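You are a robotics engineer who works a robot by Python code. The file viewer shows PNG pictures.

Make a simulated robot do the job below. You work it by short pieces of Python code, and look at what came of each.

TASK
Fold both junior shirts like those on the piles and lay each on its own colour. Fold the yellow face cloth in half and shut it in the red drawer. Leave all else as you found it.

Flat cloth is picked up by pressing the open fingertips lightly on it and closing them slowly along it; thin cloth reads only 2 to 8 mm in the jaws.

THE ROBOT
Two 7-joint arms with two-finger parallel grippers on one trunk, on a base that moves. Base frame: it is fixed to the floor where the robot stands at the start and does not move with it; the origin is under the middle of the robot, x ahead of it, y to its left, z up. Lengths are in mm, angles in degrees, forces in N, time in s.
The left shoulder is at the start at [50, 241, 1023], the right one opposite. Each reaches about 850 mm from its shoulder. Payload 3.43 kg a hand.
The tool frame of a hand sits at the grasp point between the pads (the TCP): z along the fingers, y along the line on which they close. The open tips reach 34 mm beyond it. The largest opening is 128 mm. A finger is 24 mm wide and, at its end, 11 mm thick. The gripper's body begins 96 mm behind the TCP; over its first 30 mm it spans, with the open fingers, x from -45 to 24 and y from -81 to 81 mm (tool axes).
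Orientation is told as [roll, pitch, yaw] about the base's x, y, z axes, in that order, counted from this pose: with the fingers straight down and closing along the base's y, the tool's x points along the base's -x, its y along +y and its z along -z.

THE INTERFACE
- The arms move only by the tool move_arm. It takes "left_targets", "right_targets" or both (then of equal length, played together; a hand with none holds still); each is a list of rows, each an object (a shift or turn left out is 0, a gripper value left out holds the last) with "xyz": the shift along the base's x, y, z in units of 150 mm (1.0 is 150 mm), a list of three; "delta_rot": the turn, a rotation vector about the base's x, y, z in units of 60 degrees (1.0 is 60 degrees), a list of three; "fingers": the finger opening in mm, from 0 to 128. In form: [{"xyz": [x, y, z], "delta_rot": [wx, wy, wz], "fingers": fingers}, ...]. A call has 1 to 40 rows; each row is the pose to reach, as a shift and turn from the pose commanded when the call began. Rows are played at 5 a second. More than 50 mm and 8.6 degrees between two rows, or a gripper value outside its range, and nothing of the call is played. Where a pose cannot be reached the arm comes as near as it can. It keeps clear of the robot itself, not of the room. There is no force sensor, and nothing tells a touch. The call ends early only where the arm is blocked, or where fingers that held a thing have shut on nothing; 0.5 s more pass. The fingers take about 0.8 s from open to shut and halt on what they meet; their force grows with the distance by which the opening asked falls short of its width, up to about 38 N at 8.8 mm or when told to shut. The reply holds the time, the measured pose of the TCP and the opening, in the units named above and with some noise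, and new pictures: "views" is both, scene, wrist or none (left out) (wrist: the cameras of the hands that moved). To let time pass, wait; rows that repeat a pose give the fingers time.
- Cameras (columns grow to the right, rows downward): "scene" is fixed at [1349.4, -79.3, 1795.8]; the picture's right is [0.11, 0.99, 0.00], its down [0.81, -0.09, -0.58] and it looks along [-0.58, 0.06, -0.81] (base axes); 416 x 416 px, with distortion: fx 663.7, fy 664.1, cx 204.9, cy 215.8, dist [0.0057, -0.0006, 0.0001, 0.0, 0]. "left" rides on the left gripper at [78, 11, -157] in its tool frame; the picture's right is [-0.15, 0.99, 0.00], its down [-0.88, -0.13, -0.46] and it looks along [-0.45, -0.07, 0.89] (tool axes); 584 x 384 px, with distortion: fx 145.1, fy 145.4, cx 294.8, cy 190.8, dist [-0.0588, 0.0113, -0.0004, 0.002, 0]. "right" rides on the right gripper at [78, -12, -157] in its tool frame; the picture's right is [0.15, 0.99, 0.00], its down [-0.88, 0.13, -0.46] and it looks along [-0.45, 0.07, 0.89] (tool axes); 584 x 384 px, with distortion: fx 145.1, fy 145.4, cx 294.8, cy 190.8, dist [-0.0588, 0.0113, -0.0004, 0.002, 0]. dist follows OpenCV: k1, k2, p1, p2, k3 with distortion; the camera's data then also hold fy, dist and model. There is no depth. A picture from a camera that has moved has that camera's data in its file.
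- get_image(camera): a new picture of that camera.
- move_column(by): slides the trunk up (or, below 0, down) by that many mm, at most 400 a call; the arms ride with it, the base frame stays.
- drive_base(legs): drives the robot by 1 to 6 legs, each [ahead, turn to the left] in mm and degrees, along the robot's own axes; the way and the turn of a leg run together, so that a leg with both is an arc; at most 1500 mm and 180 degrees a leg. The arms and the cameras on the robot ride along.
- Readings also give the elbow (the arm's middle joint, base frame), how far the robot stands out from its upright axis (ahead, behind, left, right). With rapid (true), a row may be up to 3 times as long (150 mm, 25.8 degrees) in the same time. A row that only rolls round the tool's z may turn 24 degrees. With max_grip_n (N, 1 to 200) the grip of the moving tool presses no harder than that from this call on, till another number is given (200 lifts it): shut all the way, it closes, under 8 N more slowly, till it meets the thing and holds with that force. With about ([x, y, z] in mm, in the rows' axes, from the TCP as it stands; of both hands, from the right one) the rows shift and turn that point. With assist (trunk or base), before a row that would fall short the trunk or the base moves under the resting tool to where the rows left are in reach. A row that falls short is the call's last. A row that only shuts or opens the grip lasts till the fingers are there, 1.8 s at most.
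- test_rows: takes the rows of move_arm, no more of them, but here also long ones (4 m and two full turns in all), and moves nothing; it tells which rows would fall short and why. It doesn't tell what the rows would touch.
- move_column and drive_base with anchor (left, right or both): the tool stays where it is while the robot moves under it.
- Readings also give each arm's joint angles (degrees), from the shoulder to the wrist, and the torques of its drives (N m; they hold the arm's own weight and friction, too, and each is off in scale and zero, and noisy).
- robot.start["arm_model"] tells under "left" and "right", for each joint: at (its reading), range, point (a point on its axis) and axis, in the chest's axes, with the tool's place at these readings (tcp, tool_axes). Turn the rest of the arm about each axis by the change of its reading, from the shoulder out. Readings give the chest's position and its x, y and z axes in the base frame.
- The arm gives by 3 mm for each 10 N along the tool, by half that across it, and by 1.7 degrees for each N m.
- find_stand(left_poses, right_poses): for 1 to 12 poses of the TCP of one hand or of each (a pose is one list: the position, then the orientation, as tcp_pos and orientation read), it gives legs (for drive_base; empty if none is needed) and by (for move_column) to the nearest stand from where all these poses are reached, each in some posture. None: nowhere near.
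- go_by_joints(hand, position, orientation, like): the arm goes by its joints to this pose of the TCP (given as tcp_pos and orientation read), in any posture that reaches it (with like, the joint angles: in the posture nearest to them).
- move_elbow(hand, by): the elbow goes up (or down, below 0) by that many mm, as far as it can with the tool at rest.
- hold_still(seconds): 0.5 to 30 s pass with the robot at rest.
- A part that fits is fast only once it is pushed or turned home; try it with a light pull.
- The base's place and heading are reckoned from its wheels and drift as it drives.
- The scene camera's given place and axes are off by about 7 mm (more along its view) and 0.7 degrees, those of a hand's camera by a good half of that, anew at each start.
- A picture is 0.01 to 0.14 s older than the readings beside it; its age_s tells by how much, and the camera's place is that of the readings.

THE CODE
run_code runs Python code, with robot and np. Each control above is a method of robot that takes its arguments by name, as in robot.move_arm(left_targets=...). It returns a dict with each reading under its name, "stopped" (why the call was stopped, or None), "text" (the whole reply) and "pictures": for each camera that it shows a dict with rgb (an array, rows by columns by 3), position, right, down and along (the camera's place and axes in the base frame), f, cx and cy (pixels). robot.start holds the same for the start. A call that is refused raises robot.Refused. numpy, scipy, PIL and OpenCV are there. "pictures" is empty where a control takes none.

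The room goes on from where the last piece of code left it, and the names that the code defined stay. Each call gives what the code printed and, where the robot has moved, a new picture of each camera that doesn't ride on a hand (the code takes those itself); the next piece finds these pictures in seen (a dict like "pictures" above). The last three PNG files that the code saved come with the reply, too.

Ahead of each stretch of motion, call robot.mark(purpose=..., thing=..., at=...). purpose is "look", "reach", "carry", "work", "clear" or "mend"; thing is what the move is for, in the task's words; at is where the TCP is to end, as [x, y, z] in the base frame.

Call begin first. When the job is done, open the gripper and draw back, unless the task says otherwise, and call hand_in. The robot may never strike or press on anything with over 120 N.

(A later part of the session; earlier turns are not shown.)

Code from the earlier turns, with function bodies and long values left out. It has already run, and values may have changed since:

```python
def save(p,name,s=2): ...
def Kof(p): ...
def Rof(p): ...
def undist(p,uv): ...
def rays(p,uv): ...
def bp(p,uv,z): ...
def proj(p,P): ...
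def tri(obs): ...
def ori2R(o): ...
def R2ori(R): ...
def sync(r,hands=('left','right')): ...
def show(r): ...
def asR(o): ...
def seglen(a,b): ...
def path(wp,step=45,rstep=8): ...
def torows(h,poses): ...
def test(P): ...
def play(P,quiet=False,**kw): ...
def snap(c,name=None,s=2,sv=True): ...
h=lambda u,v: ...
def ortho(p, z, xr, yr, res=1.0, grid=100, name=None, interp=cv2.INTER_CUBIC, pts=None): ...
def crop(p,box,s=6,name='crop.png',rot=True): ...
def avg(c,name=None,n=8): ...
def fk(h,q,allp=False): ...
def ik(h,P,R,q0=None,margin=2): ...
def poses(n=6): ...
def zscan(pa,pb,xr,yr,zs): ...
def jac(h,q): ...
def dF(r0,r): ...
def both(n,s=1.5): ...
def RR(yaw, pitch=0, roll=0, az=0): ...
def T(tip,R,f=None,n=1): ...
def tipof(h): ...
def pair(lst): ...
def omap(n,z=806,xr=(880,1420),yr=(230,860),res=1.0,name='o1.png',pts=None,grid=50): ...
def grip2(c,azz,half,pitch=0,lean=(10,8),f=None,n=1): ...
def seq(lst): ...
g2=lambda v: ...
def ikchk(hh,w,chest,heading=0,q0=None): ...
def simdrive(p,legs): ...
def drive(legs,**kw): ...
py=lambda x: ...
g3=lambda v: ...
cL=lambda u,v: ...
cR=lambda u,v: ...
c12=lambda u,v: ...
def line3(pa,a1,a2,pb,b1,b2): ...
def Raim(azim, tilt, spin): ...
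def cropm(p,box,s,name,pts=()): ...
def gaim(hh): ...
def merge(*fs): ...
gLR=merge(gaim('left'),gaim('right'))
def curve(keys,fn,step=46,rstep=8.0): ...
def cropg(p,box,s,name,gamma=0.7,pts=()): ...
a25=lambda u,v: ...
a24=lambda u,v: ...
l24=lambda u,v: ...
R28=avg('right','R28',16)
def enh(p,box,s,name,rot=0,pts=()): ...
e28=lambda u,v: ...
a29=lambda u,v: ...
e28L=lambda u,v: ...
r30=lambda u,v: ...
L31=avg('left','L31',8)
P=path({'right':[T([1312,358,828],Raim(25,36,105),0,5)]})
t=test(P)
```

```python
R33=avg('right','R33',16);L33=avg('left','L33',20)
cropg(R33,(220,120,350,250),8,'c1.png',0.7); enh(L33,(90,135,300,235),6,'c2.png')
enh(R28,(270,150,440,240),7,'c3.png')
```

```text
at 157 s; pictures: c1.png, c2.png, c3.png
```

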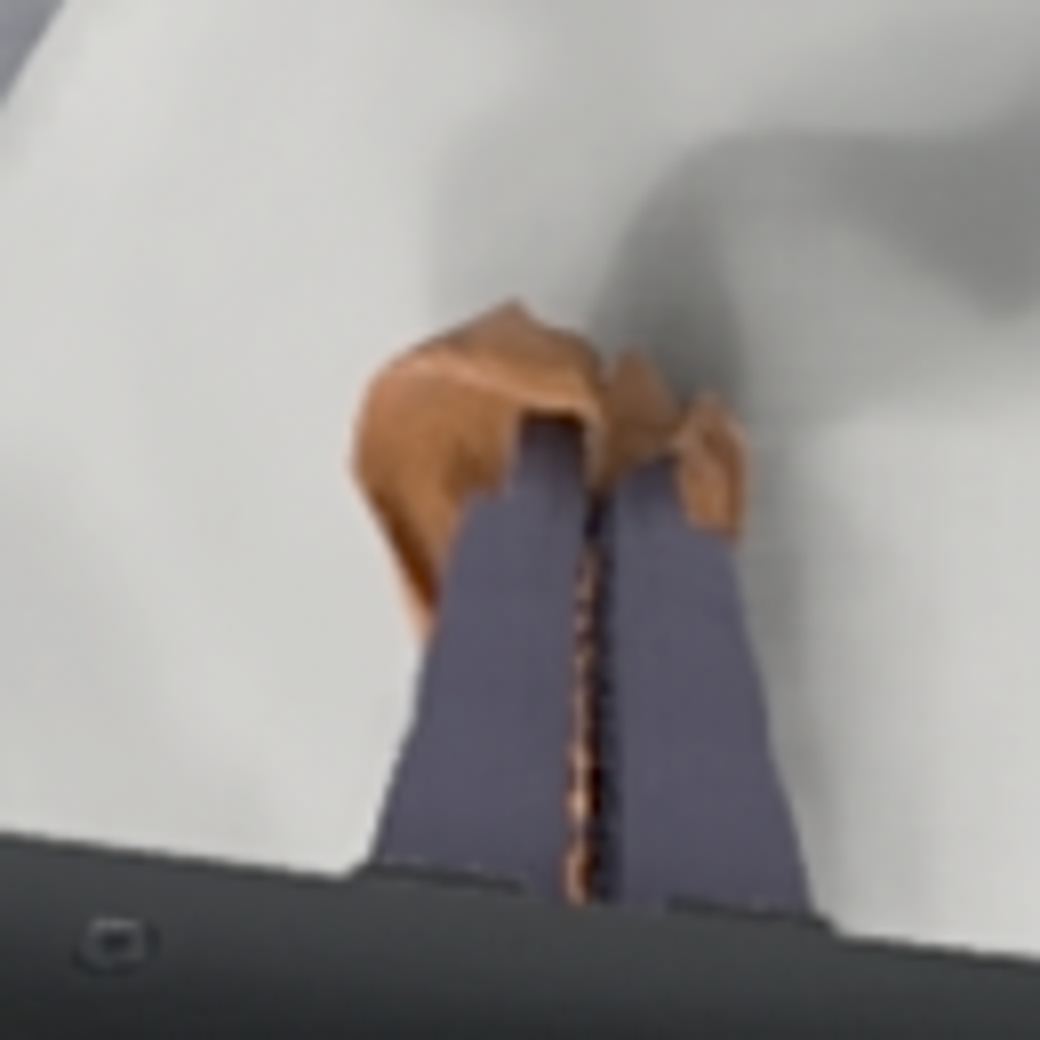

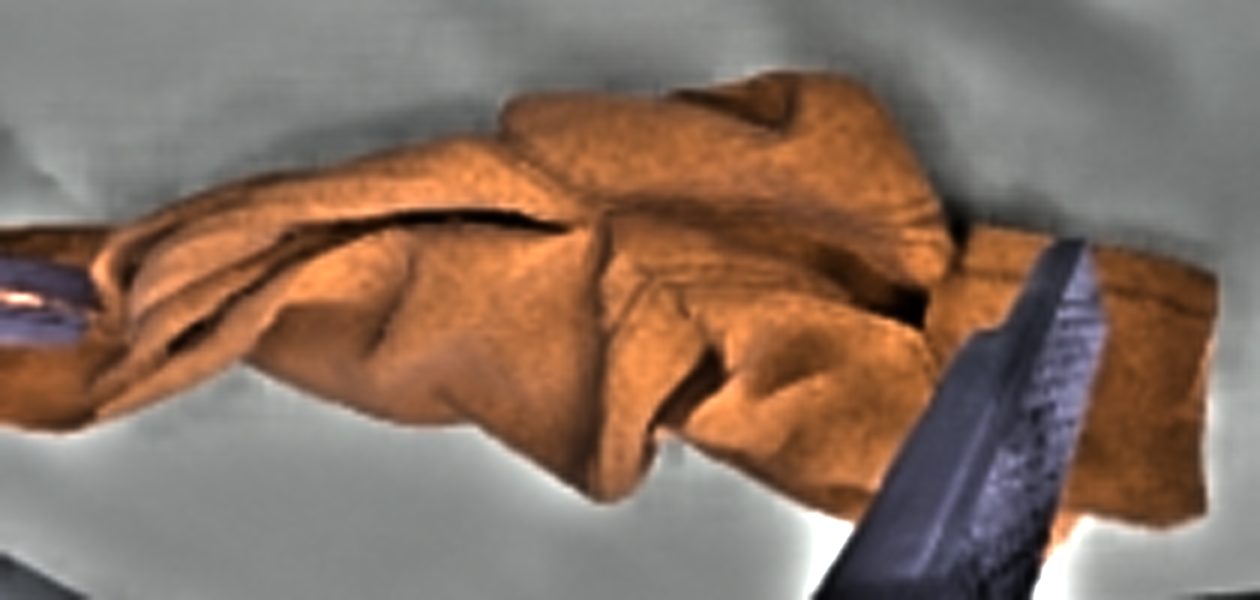

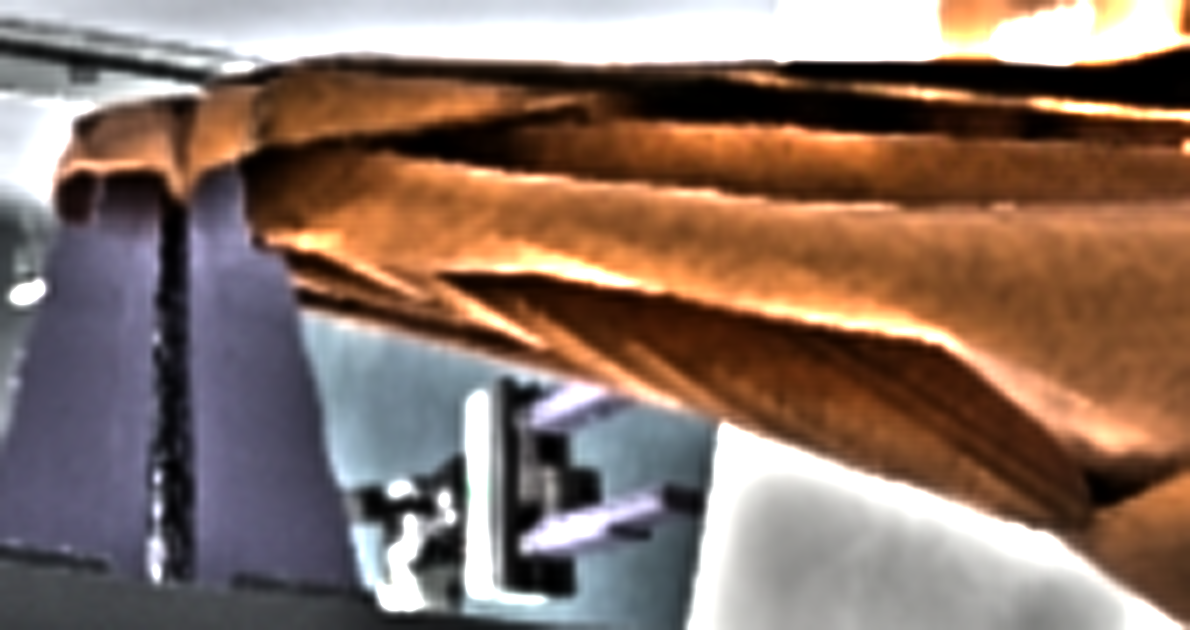

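```python
P=path({'left':[T([1064,620,858],RR(33,0,0,0),46,3)]}); t=test(P)
if 'every row' in t['text']:
    robot.mark(purpose='reach',thing='orange junior shirt: a sleeve',at=[1066,618,838])
    r=play(P); L34=avg('left','L34',10); cropg(L34,(190,90,380,240),6,'c1.png',0.8); ortho(L34,812,(990,1200),(490,730),0.25,grid=25,name='o1.png')
```

```text
3 rows: every row is in reach
t 157.8 stopped None base [629.1, 710.1, -2.5] chest [634.9, 711.8, 1124.4]
  left [1064.0, 620.5, 892.0] [0.1, 0.0, 32.7] w 46.2 elb [984.0, 894.0, 1225.0] q [110.6, -4.8, -115.0, 79.4, -63.1, 69.6, -70.1]
  right [1293.4, 349.0, 856.2] [-34.8, 8.8, 127.5] w 2.6 elb [873.0, 238.0, 1063.0] q [72.2, 49.1, -73.8, 66.9, -93.4, 52.8, 60.7]
at 158 s; pictures: scene, c1.png, o1.png
```

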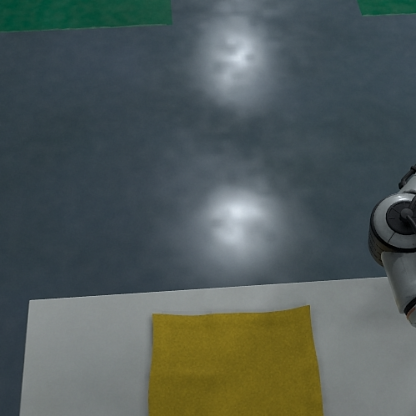

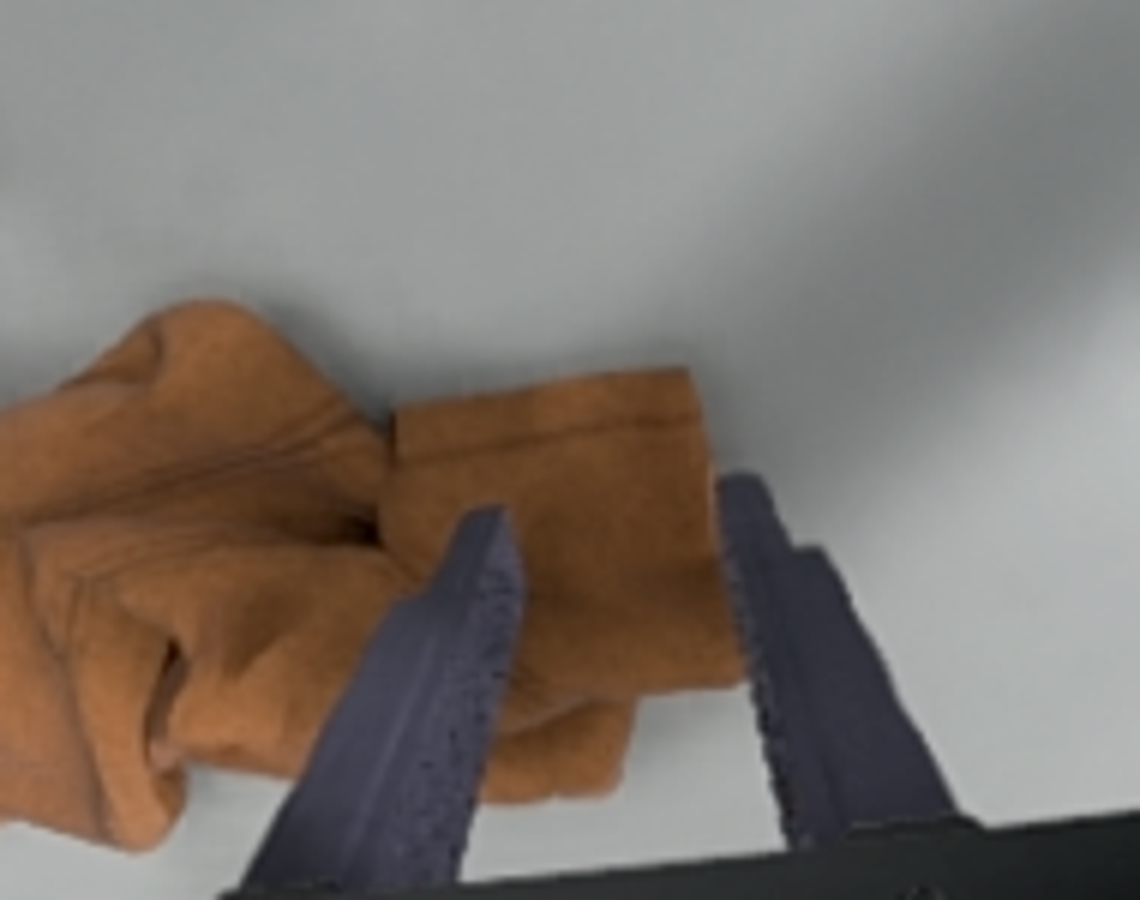

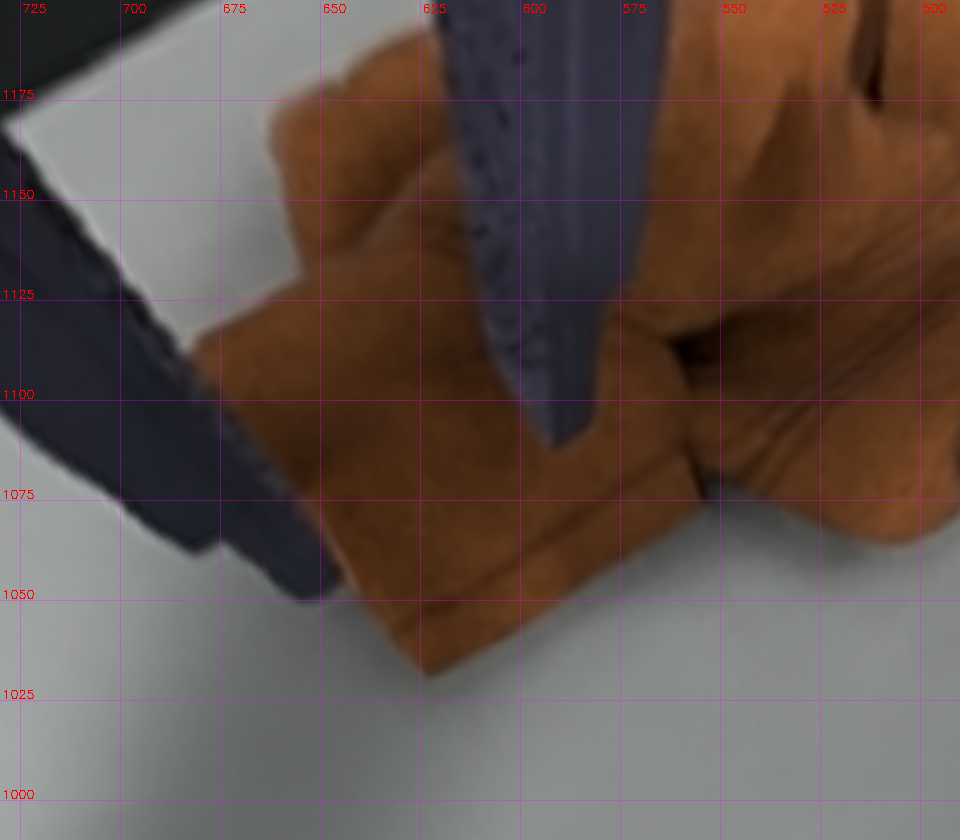

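```python
P=path({'left':[T([1072,614,822],RR(33),48,2),T([1072,614,801],RR(33),48,2)]})
r=play(P); print(r['left_tcp_pos'][2]-34)
if r['left_tcp_pos'][2]-34<806:
    robot.mark(purpose='work',thing='orange junior shirt: pinch the sleeve',at=[1072,614,836])
    r=play(path({'left':[(None,None,0,5)]}))
L35=avg('left','L35',4); cropg(L35,(190,90,380,240),5,'c1.png',0.8)
```

```text
t 159.2 stopped None base [629.2, 710.1, -2.5] chest [634.6, 712.0, 1124.3]
  left [1072.6, 612.6, 838.3] [-0.4, -0.2, 32.8] w 45.1 elb [989.0, 877.0, 1194.0] q [105.1, -8.1, -119.5, 75.3, -65.6, 64.5, -70.7]
  right [1293.4, 349.4, 856.2] [-34.8, 8.8, 127.5] w 2.6 elb [873.0, 238.0, 1063.0] q [72.2, 49.1, -73.8, 66.9, -93.4, 52.8, 60.7]
804.3
t 162.3 stopped None base [629.2, 710.1, -2.5] chest [634.6, 711.8, 1124.2]
  left [1072.7, 612.5, 838.4] [-0.3, -0.3, 32.8] w 4.2 elb [989.0, 876.0, 1194.0] q [105.1, -8.2, -119.4, 75.2, -65.7, 64.7, -70.6]
  right [1293.3, 349.4, 856.3] [-34.8, 8.8, 127.5] w 2.6 elb [873.0, 238.0, 1063.0] q [72.2, 49.1, -73.8, 66.9, -93.4, 52.8, 60.7]
at 162 s; pictures: scene, c1.png
```

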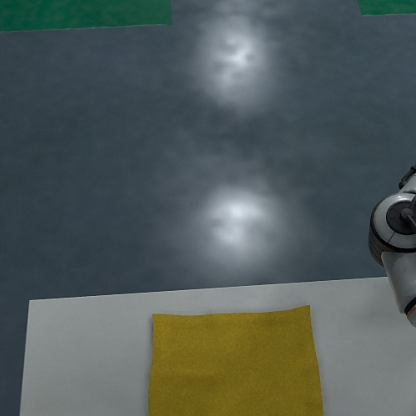

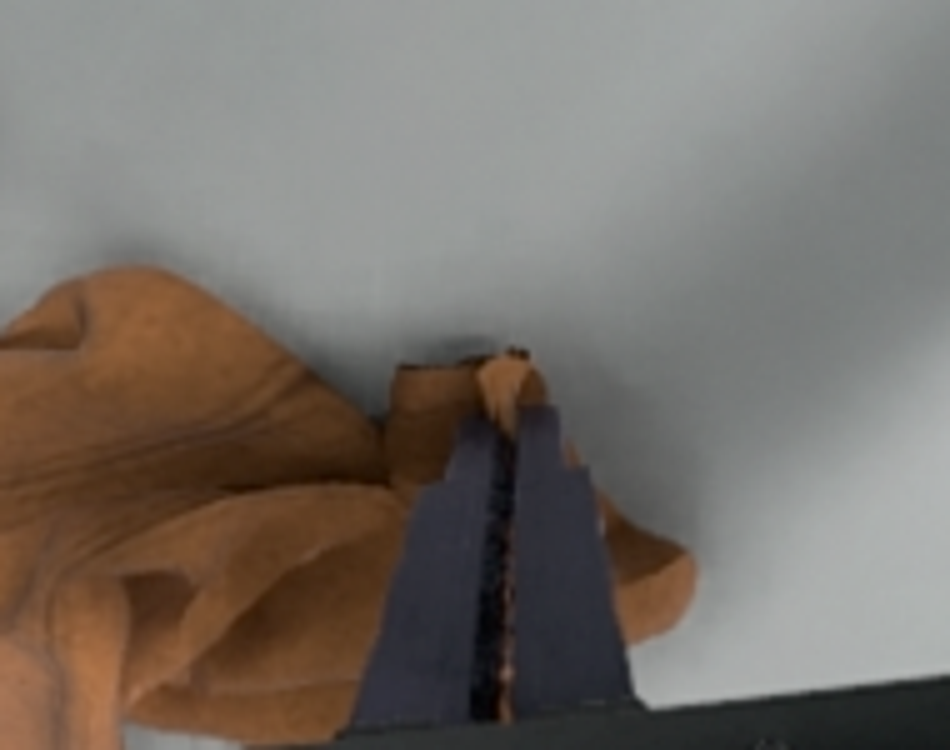

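```python
keys=[(0,[1072,614,801,-45,0,78,0, 1312,358,828,25,36,105,0]),
      (2,[1072,618,830,-45,2,78,0, 1310,357,836,25,36,105,40]),
      (6,[1080,680,980,-45,25,80,0, 1255,370,950,35,45,125,55]),
      (13,[1105,790,1250,-45,65,86,0, 1150,470,1040,58,68,160,55]),
      (18,[1120,850,1410,-45,88,90,0, 1100,600,1060,72,85,180,55])]
P=curve(keys,gLR); t=test(P)
if 'every row' in t['text']:
    robot.mark(purpose='work',thing='orange junior shirt: hang it by its sleeve',at=list(P['left'][-1][0]))
    r=play(P); robot.hold_still(seconds=1.0); L36=avg('left','L36',6);R36=avg('right','R36',6); save(L36,'c1.png'); cropg(R36,(180,0,420,260),4,'c2.png',0.7)
```

```text
19 rows: every row is in reach
t 166.6 stopped None base [629.2, 710.1, -2.5] chest [634.9, 711.6, 1123.7]
  left [1096.1, 874.1, 1411.7] [-87.5, -0.1, 44.8] w 4.2 elb [785.0, 1227.0, 1235.0] q [145.9, 67.9, -94.3, 108.2, -66.2, 39.8, -76.9]
  right [1089.1, 567.6, 1062.6] [3.2, 85.2, -104.9] w 54.8 elb [766.0, 182.0, 1047.0] q [47.7, 68.3, -47.8, 114.0, -30.7, 37.2, -71.1]
at 169 s; pictures: scene, c1.png, c2.png
```

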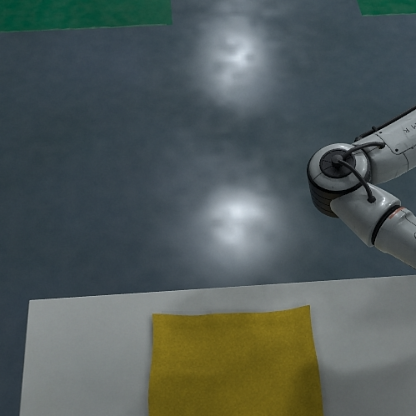

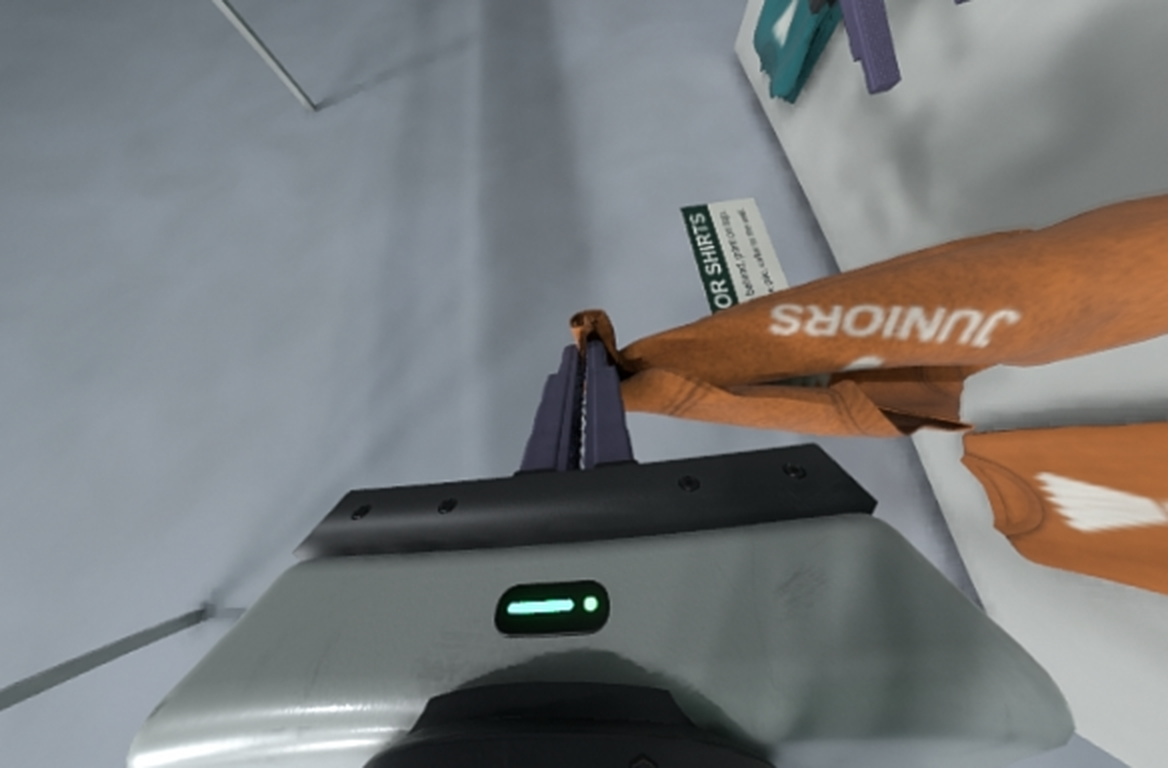

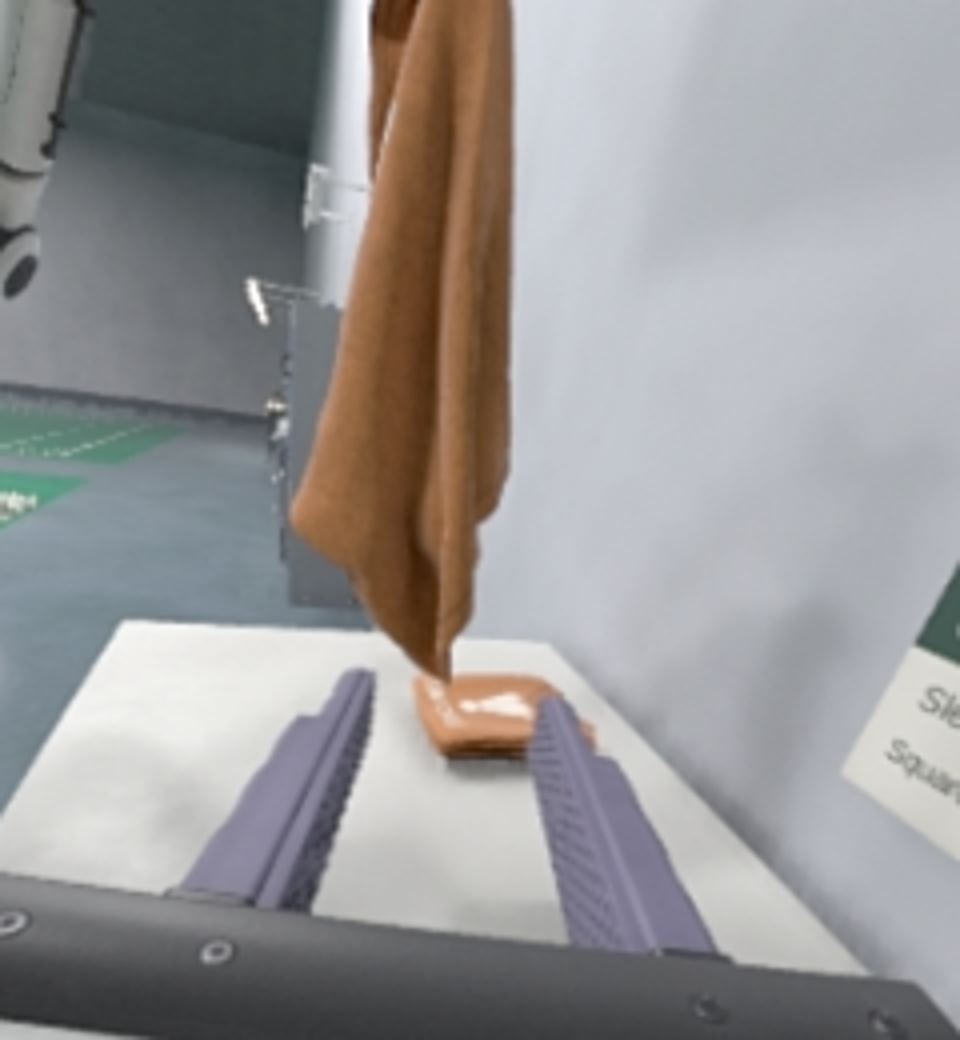

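```python
L36=avg('left','L36',12);R36=avg('right','R36',12)
enh(L36,(280,90,584,230),4,'c1.png'); enh(R36,(235,0,330,185),6,'c2.png')
G=tipof('left')
r36=lambda u,v:(180+u/4-.5,v/4-.5)
for nm,uv in (('low',(445,683)),('left',(290,520)),('right',(508,480)),('collar',(385,35))):
    ry=rays(R36,[r36(*uv)])[0]
    print(nm,[(np.round(R36['position']+ry*t).astype(int).tolist(),int(np.linalg.norm(R36['position']+ry*t-G))) for t in (400,450,500,550)])
for nm,uv in (('neck1',(905,433)),('neck2',(970,428)),('J',(1010,325)),('edge',(1168,325)),('edge2',(1168,198))):
    ry=rays(L36,[h(*uv)])[0]
    print(nm,[(np.round(L36['position']+ry*t).astype(int).tolist(),int(np.linalg.norm(L36['position']+ry*t-G))) for t in (280,330,380,430,500)])
```

```text
low [([1153, 773, 991], 427), ([1168, 816, 971], 443), ([1183, 859, 950], 463), ([1198, 903, 930], 488)]
left [([1053, 821, 1079], 338), ([1056, 870, 1070], 346), ([1058, 919, 1061], 361), ([1061, 968, 1051], 382)]
right [([1183, 797, 1119], 302), ([1202, 843, 1115], 306), ([1221, 889, 1111], 318), ([1240, 935, 1106], 337)]
collar [([1089, 799, 1292], 131), ([1096, 845, 1310], 103), ([1104, 892, 1327], 94), ([1111, 938, 1344], 110)]
neck1 [([1131, 933, 1210], 217), ([1167, 933, 1175], 253), ([1202, 933, 1140], 294), ([1238, 933, 1105], 337), ([1288, 933, 1056], 400)]
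neck2 [([1110, 935, 1191], 235), ([1143, 936, 1152], 272), ([1175, 937, 1114], 313), ([1207, 937, 1076], 356), ([1252, 938, 1022], 418)]
J [([1082, 884, 1175], 240), ([1109, 876, 1133], 278), ([1136, 867, 1092], 318), ([1163, 859, 1051], 361), ([1201, 847, 993], 424)]
edge [([1058, 902, 1158], 264), ([1081, 897, 1113], 302), ([1104, 892, 1069], 343), ([1127, 886, 1025], 386), ([1159, 879, 963], 449)]
edge2 [([1039, 853, 1159], 263), ([1058, 839, 1115], 301), ([1077, 825, 1071], 342), ([1097, 810, 1027], 385), ([1124, 791, 966], 448)]
at 169 s; pictures: c1.png, c2.png
```

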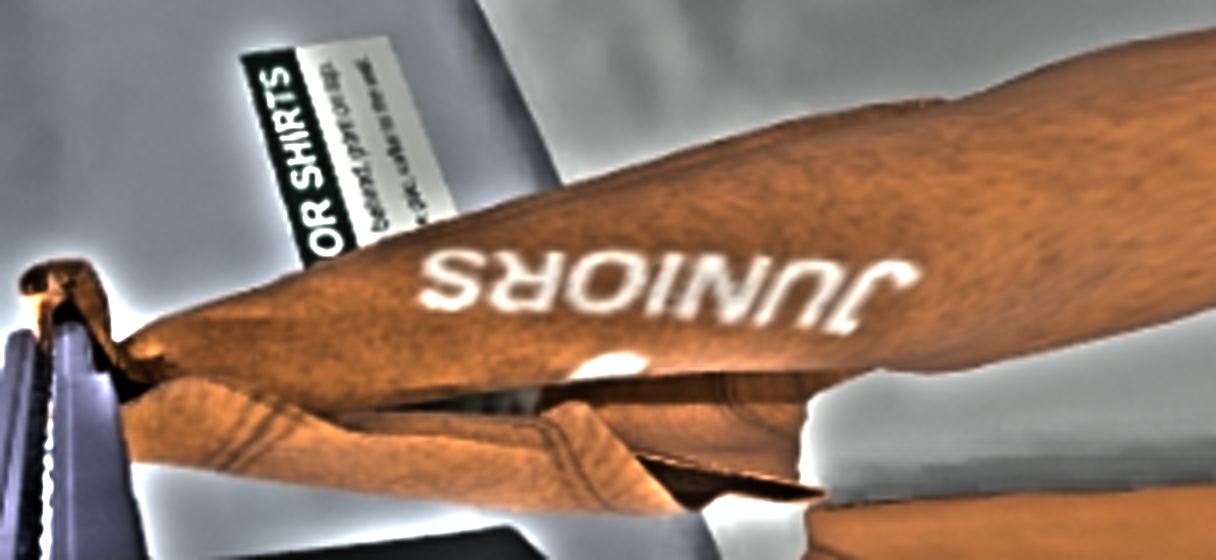

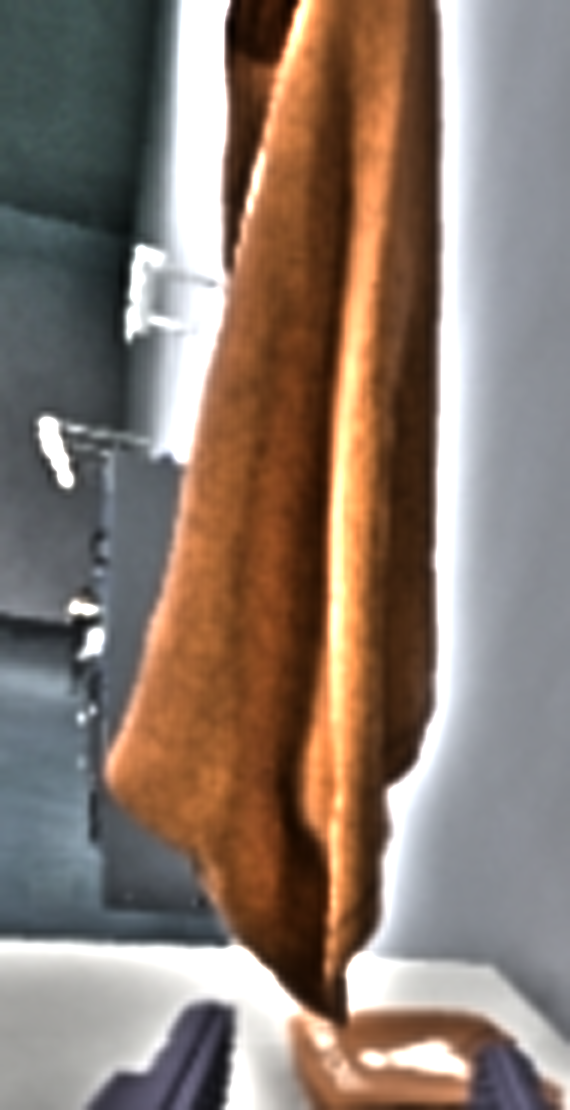

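```python
keys=[(0,[1120,850,1410,-45,88,90,0, 1100,600,1060,72,85,180,55]),
      (12,[1050,810,1420,-112,88,90,0, 1090,650,1010,98,88,180,55])]
P=curve(keys,gLR); t=test(P)
if 'every row' in t['text']:
    robot.mark(purpose='reach',thing='orange junior shirt: the other sleeve',at=[1070,740,1010])
    r=play(P); L37=avg('left','L37',10);R37=avg('right','R37',10); enh(L37,(280,90,584,230),4,'c1.png'); cropg(R37,(200,0,400,220),5,'c2.png',0.7)
```

```text
12 rows: every row is in reach
t 171.6 stopped None base [629.2, 710.1, -2.5] chest [635.0, 711.6, 1124.8]
  left [1062.4, 841.4, 1421.5] [-87.9, -0.1, -22.2] w 4.2 elb [926.0, 1123.0, 1241.0] q [116.2, 39.5, -72.8, 55.1, -2.6, 92.6, -140.9]
  right [1094.3, 616.5, 1011.3] [3.8, 87.9, -78.0] w 54.8 elb [858.0, 252.0, 998.0] q [53.8, 45.1, -54.4, 86.1, -29.7, 69.2, -83.2]
at 173 s; pictures: scene, c1.png, c2.png
```

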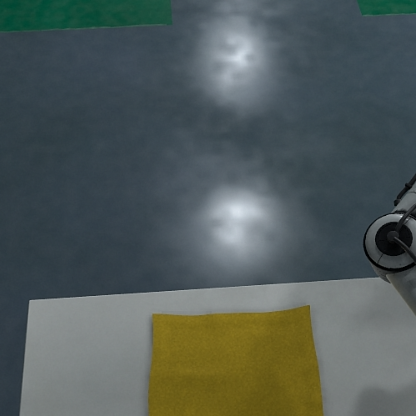

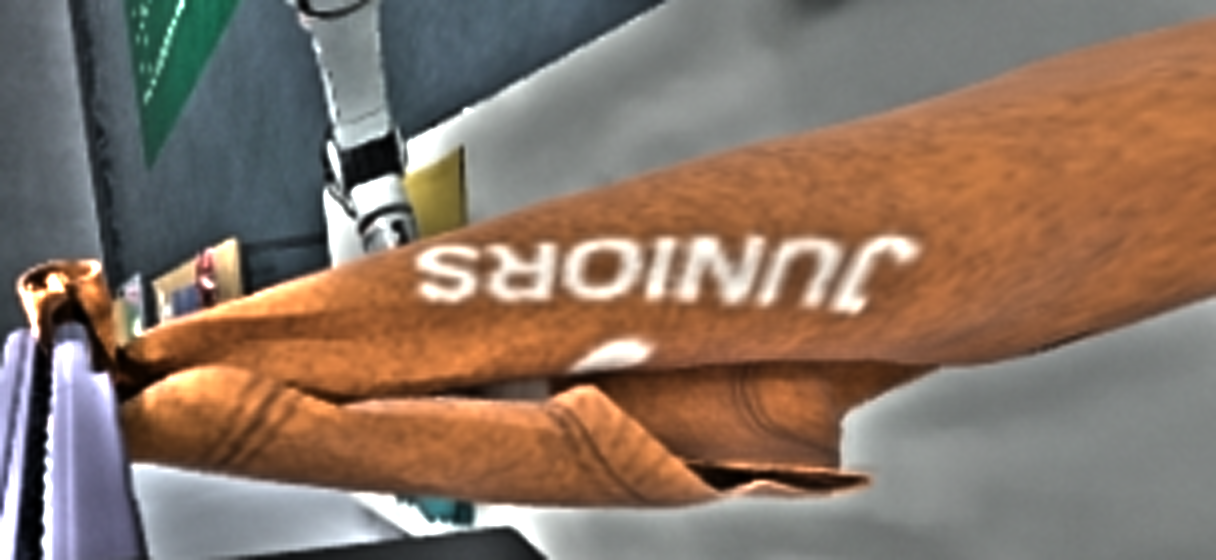

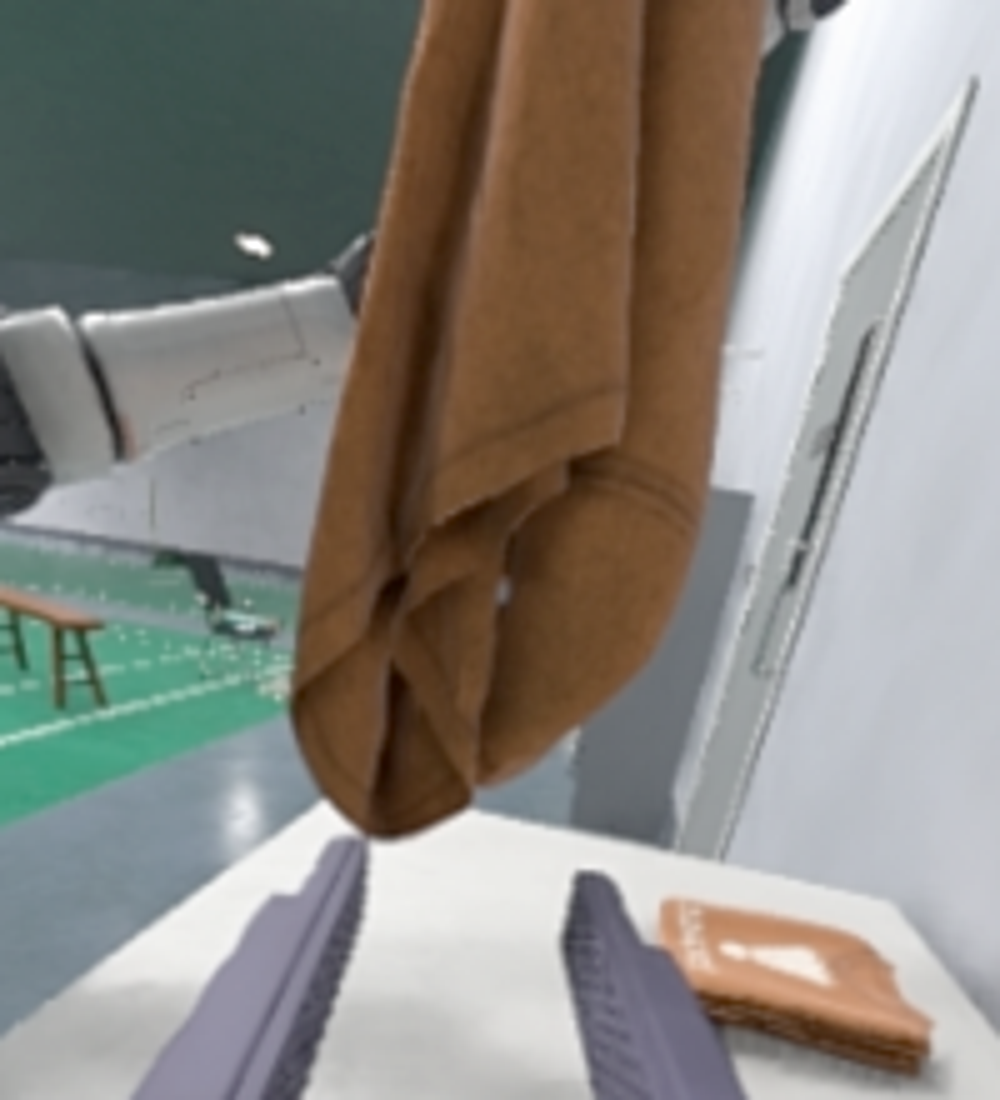

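```python
keys=[(0,[1050,810,1420,-112,88,90,0, 1090,650,1010,98,88,180,55]),
      (4,[1050,715,1335,-112,88,90,0, 1125,520,1010,96,58,180,55]),
      (8,[1050,660,1262,-112,88,90,0, 1130,490,990,94,28,180,55]),
      (12,[1045,770,1145,-108,80,90,0, 1125,540,970,92,8,180,55]),
      (18,[1035,950,990,-100,65,90,0, 1120,640,940,90,0,180,55])]
P=curve(keys,gLR); t=test(P)
if 'every row' in t['text']:
    robot.mark(purpose='reach',thing='orange junior shirt: the other shoulder',at=[1110,740,840])
    r=play(P); L38=avg('left','L38',6);R38=avg('right','R38',10); both('38'); ortho(R38,815,(940,1220),(600,900),0.3,grid=25,name='o1.png')
```

```text
19 rows: every row is in reach
t 177.5 stopped None base [629.2, 710.0, -2.5] chest [635.0, 711.6, 1124.0]
  left [1040.5, 980.8, 1004.6] [-65.0, 0.0, -9.9] w 4.2 elb [783.0, 1244.0, 1074.0] q [46.0, 75.9, -40.6, 92.2, -34.9, 89.1, -172.4]
  right [1120.0, 640.0, 973.3] [0.2, -0.1, -90.2] w 54.8 elb [971.0, 384.0, 1157.0] q [95.8, 17.0, -82.6, 82.6, -85.8, 99.7, -26.0]
at 178 s; pictures: scene, both.png, o1.png
```

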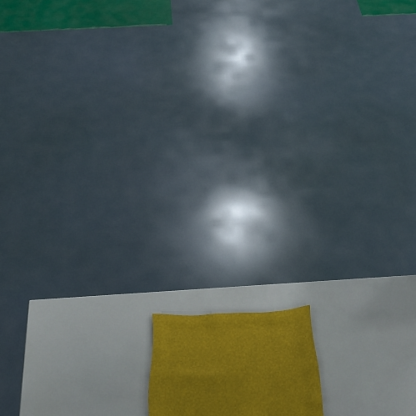

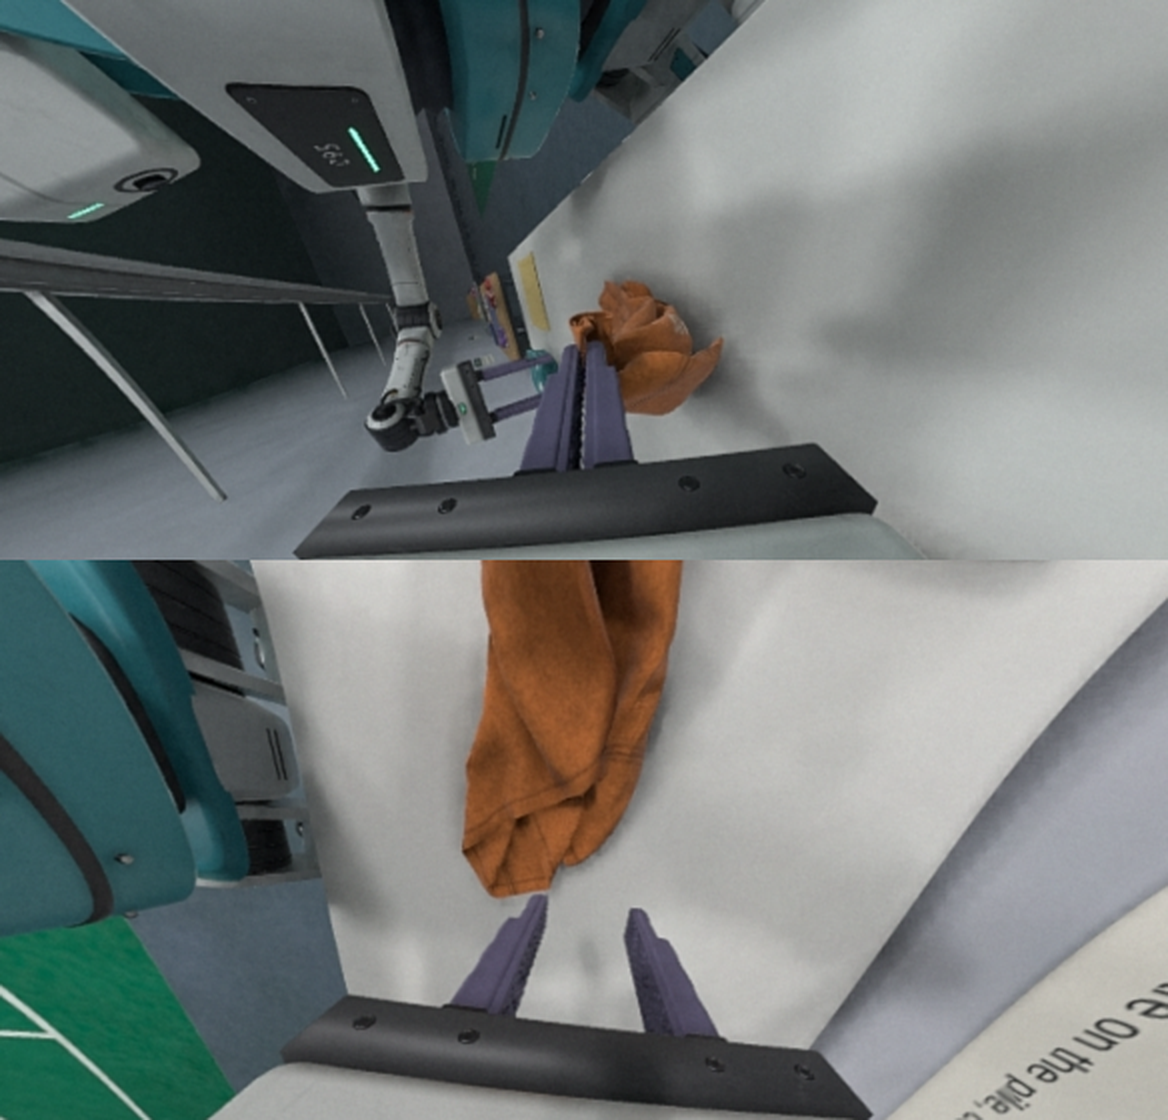

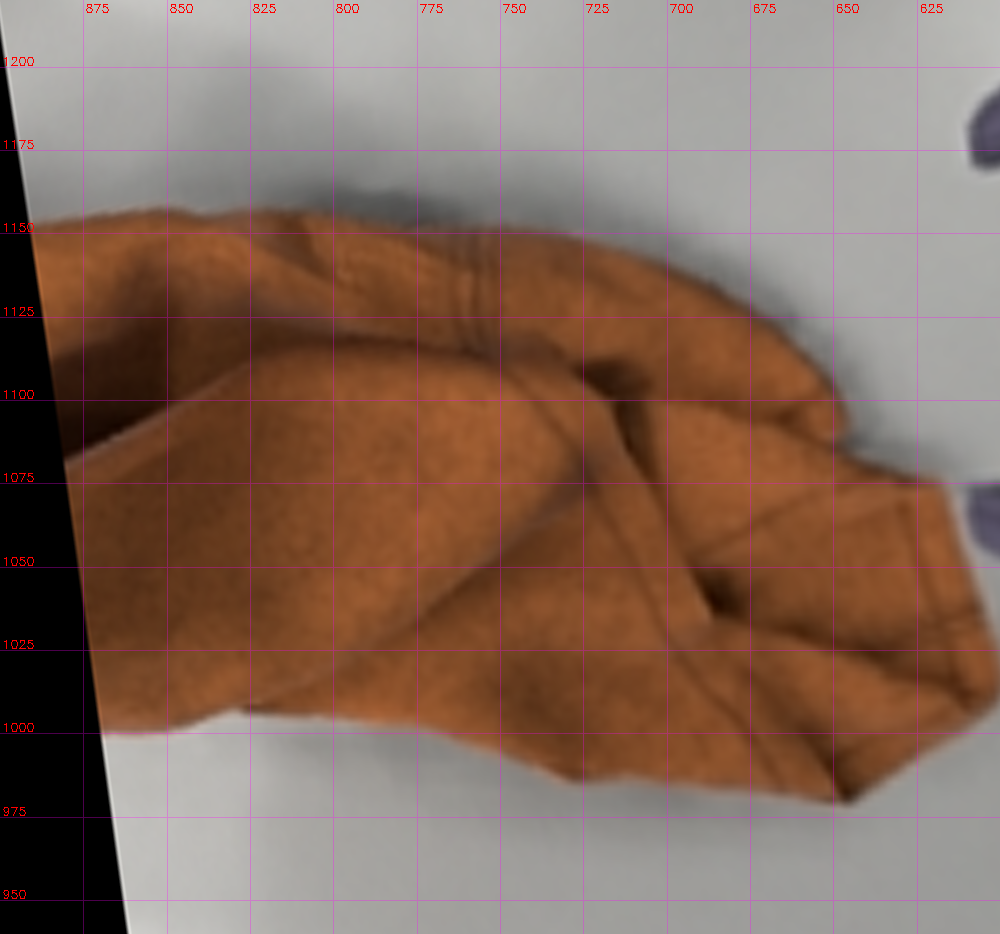

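```python
robot.mark(purpose='reach',thing='orange junior shirt: the other shoulder',at=[1137,739,836])
P=path({'right':[T([1138,730,865],RR(-96),38,3)]}); t=test(P)
r=play(P); R39=avg('right','R39',6); cropg(R39,(200,60,380,230),5,'c1.png',0.8,[[1137,739,815]]); ortho(R39,815,(1040,1200),(660,860),0.2,grid=25,name='o1.png')
```

```text
3 rows: every row is in reach
t 179.1 stopped None base [629.2, 710.1, -2.5] chest [635.0, 711.8, 1124.0]
  left [1040.6, 980.0, 1004.6] [-65.0, 0.0, -9.9] w 4.2 elb [783.0, 1244.0, 1073.0] q [46.1, 75.8, -40.8, 92.3, -34.9, 88.9, -172.3]
  right [1138.1, 730.1, 898.8] [-0.1, 0.0, -96.1] w 37.8 elb [985.0, 472.0, 1123.0] q [89.7, 0.6, -87.4, 66.2, -91.2, 92.3, -20.9]
at 179 s; pictures: scene, c1.png, o1.png
```

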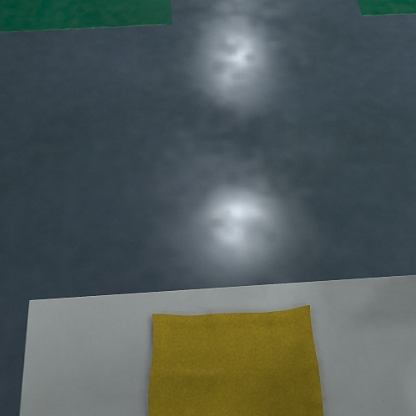

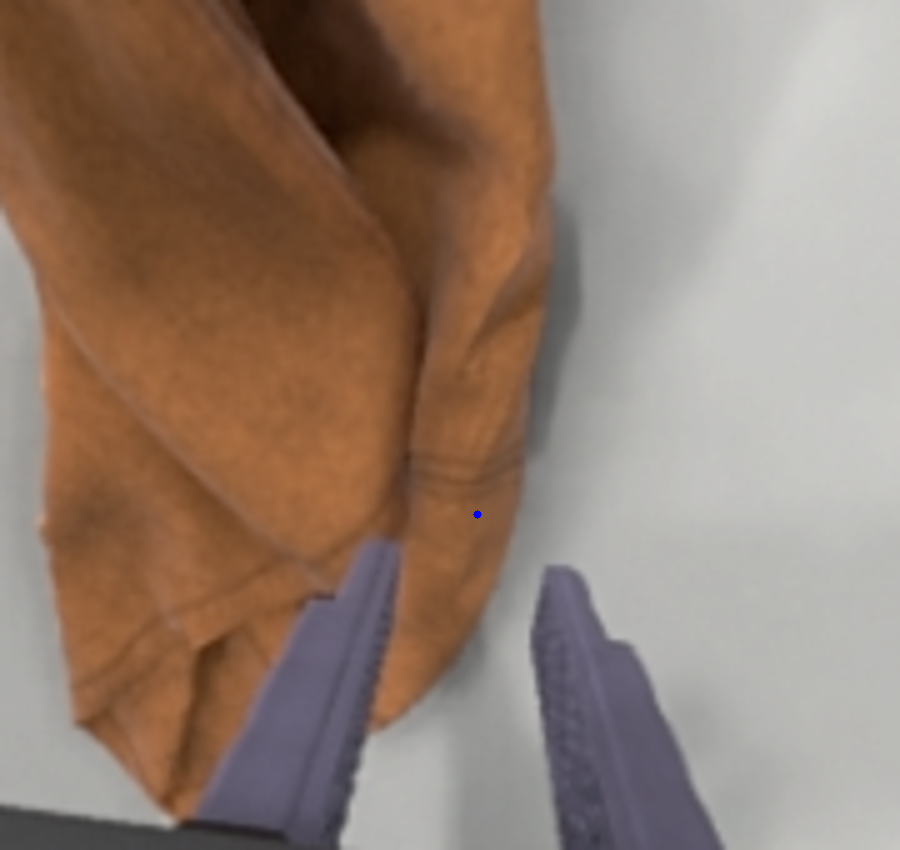

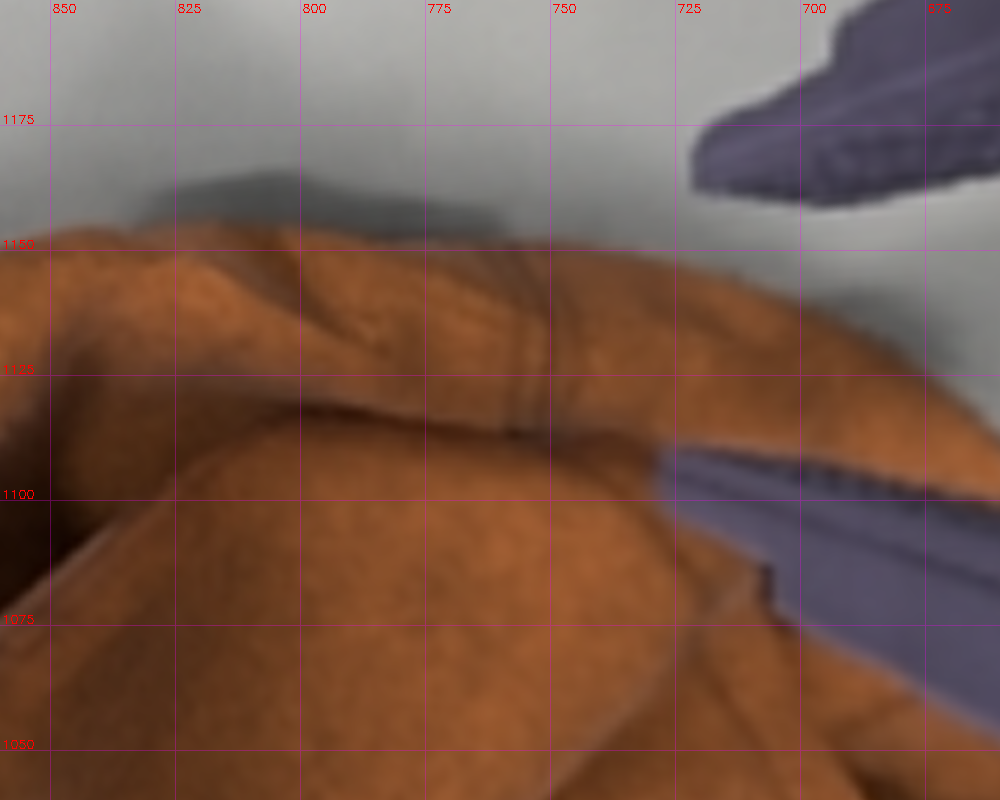

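```python
r=play(path({'right':[T([1140,742,830],RR(-96),38,1),T([1140,743,803],RR(-96),38,2)]})); print(r['right_tcp_pos'][2]-34)
robot.mark(purpose='work',thing='orange junior shirt: pinch the shoulder',at=[1140,743,838])
r=play(path({'right':[(None,None,0,4)]})); R40=avg('right','R40',4); cropg(R40,(200,60,380,230),5,'c1.png',0.8)
```

```text
t 180.0 stopped None base [629.2, 710.1, -2.5] chest [634.6, 711.7, 1124.1]
  left [1040.2, 979.9, 1004.8] [-65.0, -0.1, -9.9] w 4.2 elb [783.0, 1244.0, 1074.0] q [46.1, 75.8, -40.8, 92.3, -34.9, 88.9, -172.4]
  right [1140.2, 743.0, 839.3] [-0.2, 0.1, -96.0] w 37.6 elb [983.0, 488.0, 1093.0] q [84.3, -2.4, -90.8, 61.9, -94.5, 86.9, -22.0]
805.3
t 187.1 stopped None base [629.2, 710.1, -2.5] chest [634.6, 711.8, 1124.0]
  left [1040.2, 979.9, 1004.8] [-65.0, -0.1, -9.9] w 4.2 elb [783.0, 1244.0, 1073.0] q [46.1, 75.8, -40.8, 92.3, -34.9, 88.9, -172.3]
  right [1139.7, 743.4, 839.1] [-0.1, 0.0, -95.7] w 3.7 elb [983.0, 488.0, 1093.0] q [84.4, -2.4, -90.9, 62.1, -94.6, 86.8, -22.1]
at 187 s; pictures: scene, c1.png
```

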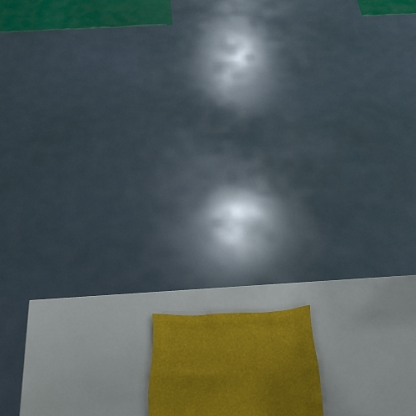

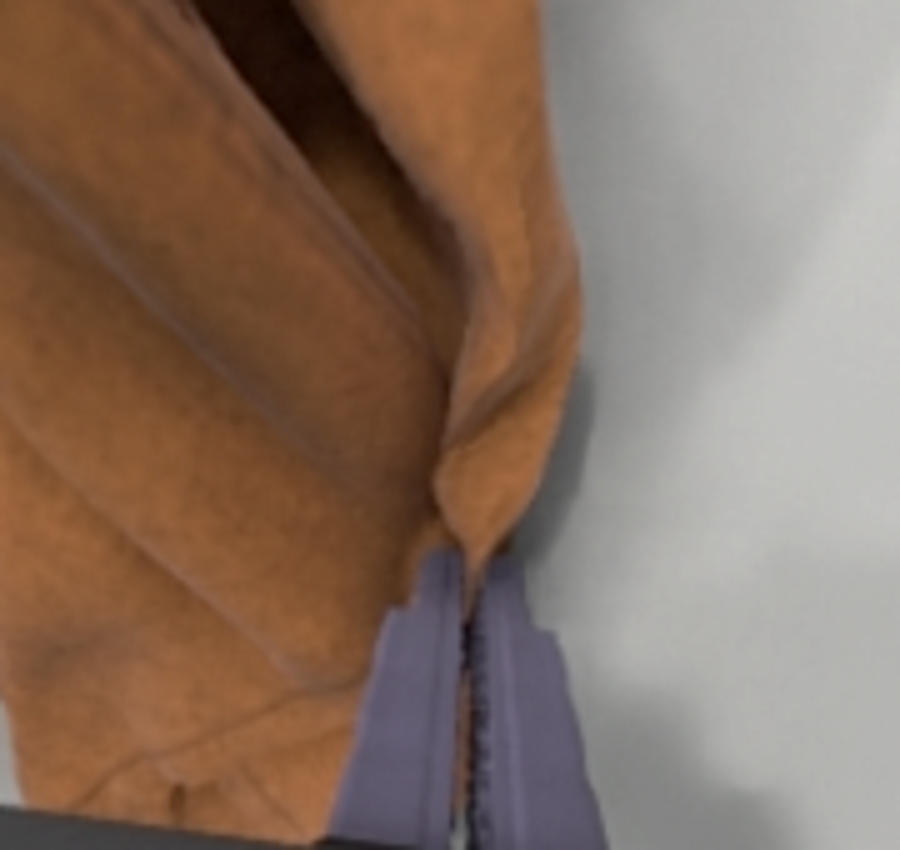

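```python
keys=[(0,[1035,950,990,-100,65,90,0, 1140,743,803,84,0,180,0]),
      (5,[1075,935,1060,-85,62,80,0, 1145,700,960,65,12,200,0]),
      (11,[1160,895,1190,-58,60,58,0, 1185,610,1170,35,40,232,0]),
      (15,[1230,875,1255,-40,60,42,0, 1225,565,1260,22,52,245,0])]
P=curve(keys,gLR); t=test(P)
if 'every row' in t['text']:
    robot.mark(purpose='work',thing='orange junior shirt: spread it by the shoulders',at=list(P['right'][-1][0]))
    r=play(P); snap('left','L41');snap('right','R41')
```

```text
15 rows: every row is in reach
t 190.8 stopped None base [629.1, 710.1, -2.5] chest [635.0, 711.7, 1123.5]
  left [1207.9, 893.1, 1272.1] [-49.3, -39.9, 21.1] w 4.2 elb [916.0, 1166.0, 1162.0] q [96.8, 49.2, -45.8, 92.5, -91.0, 79.5, -129.8]
  right [1200.7, 554.3, 1281.0] [49.1, 19.4, -84.1] w 3.7 elb [904.0, 291.0, 1233.1] q [112.8, 35.9, -63.5, 88.1, -98.5, 85.2, -34.7]
at 193 s; pictures: scene, L41.png, R41.png
```

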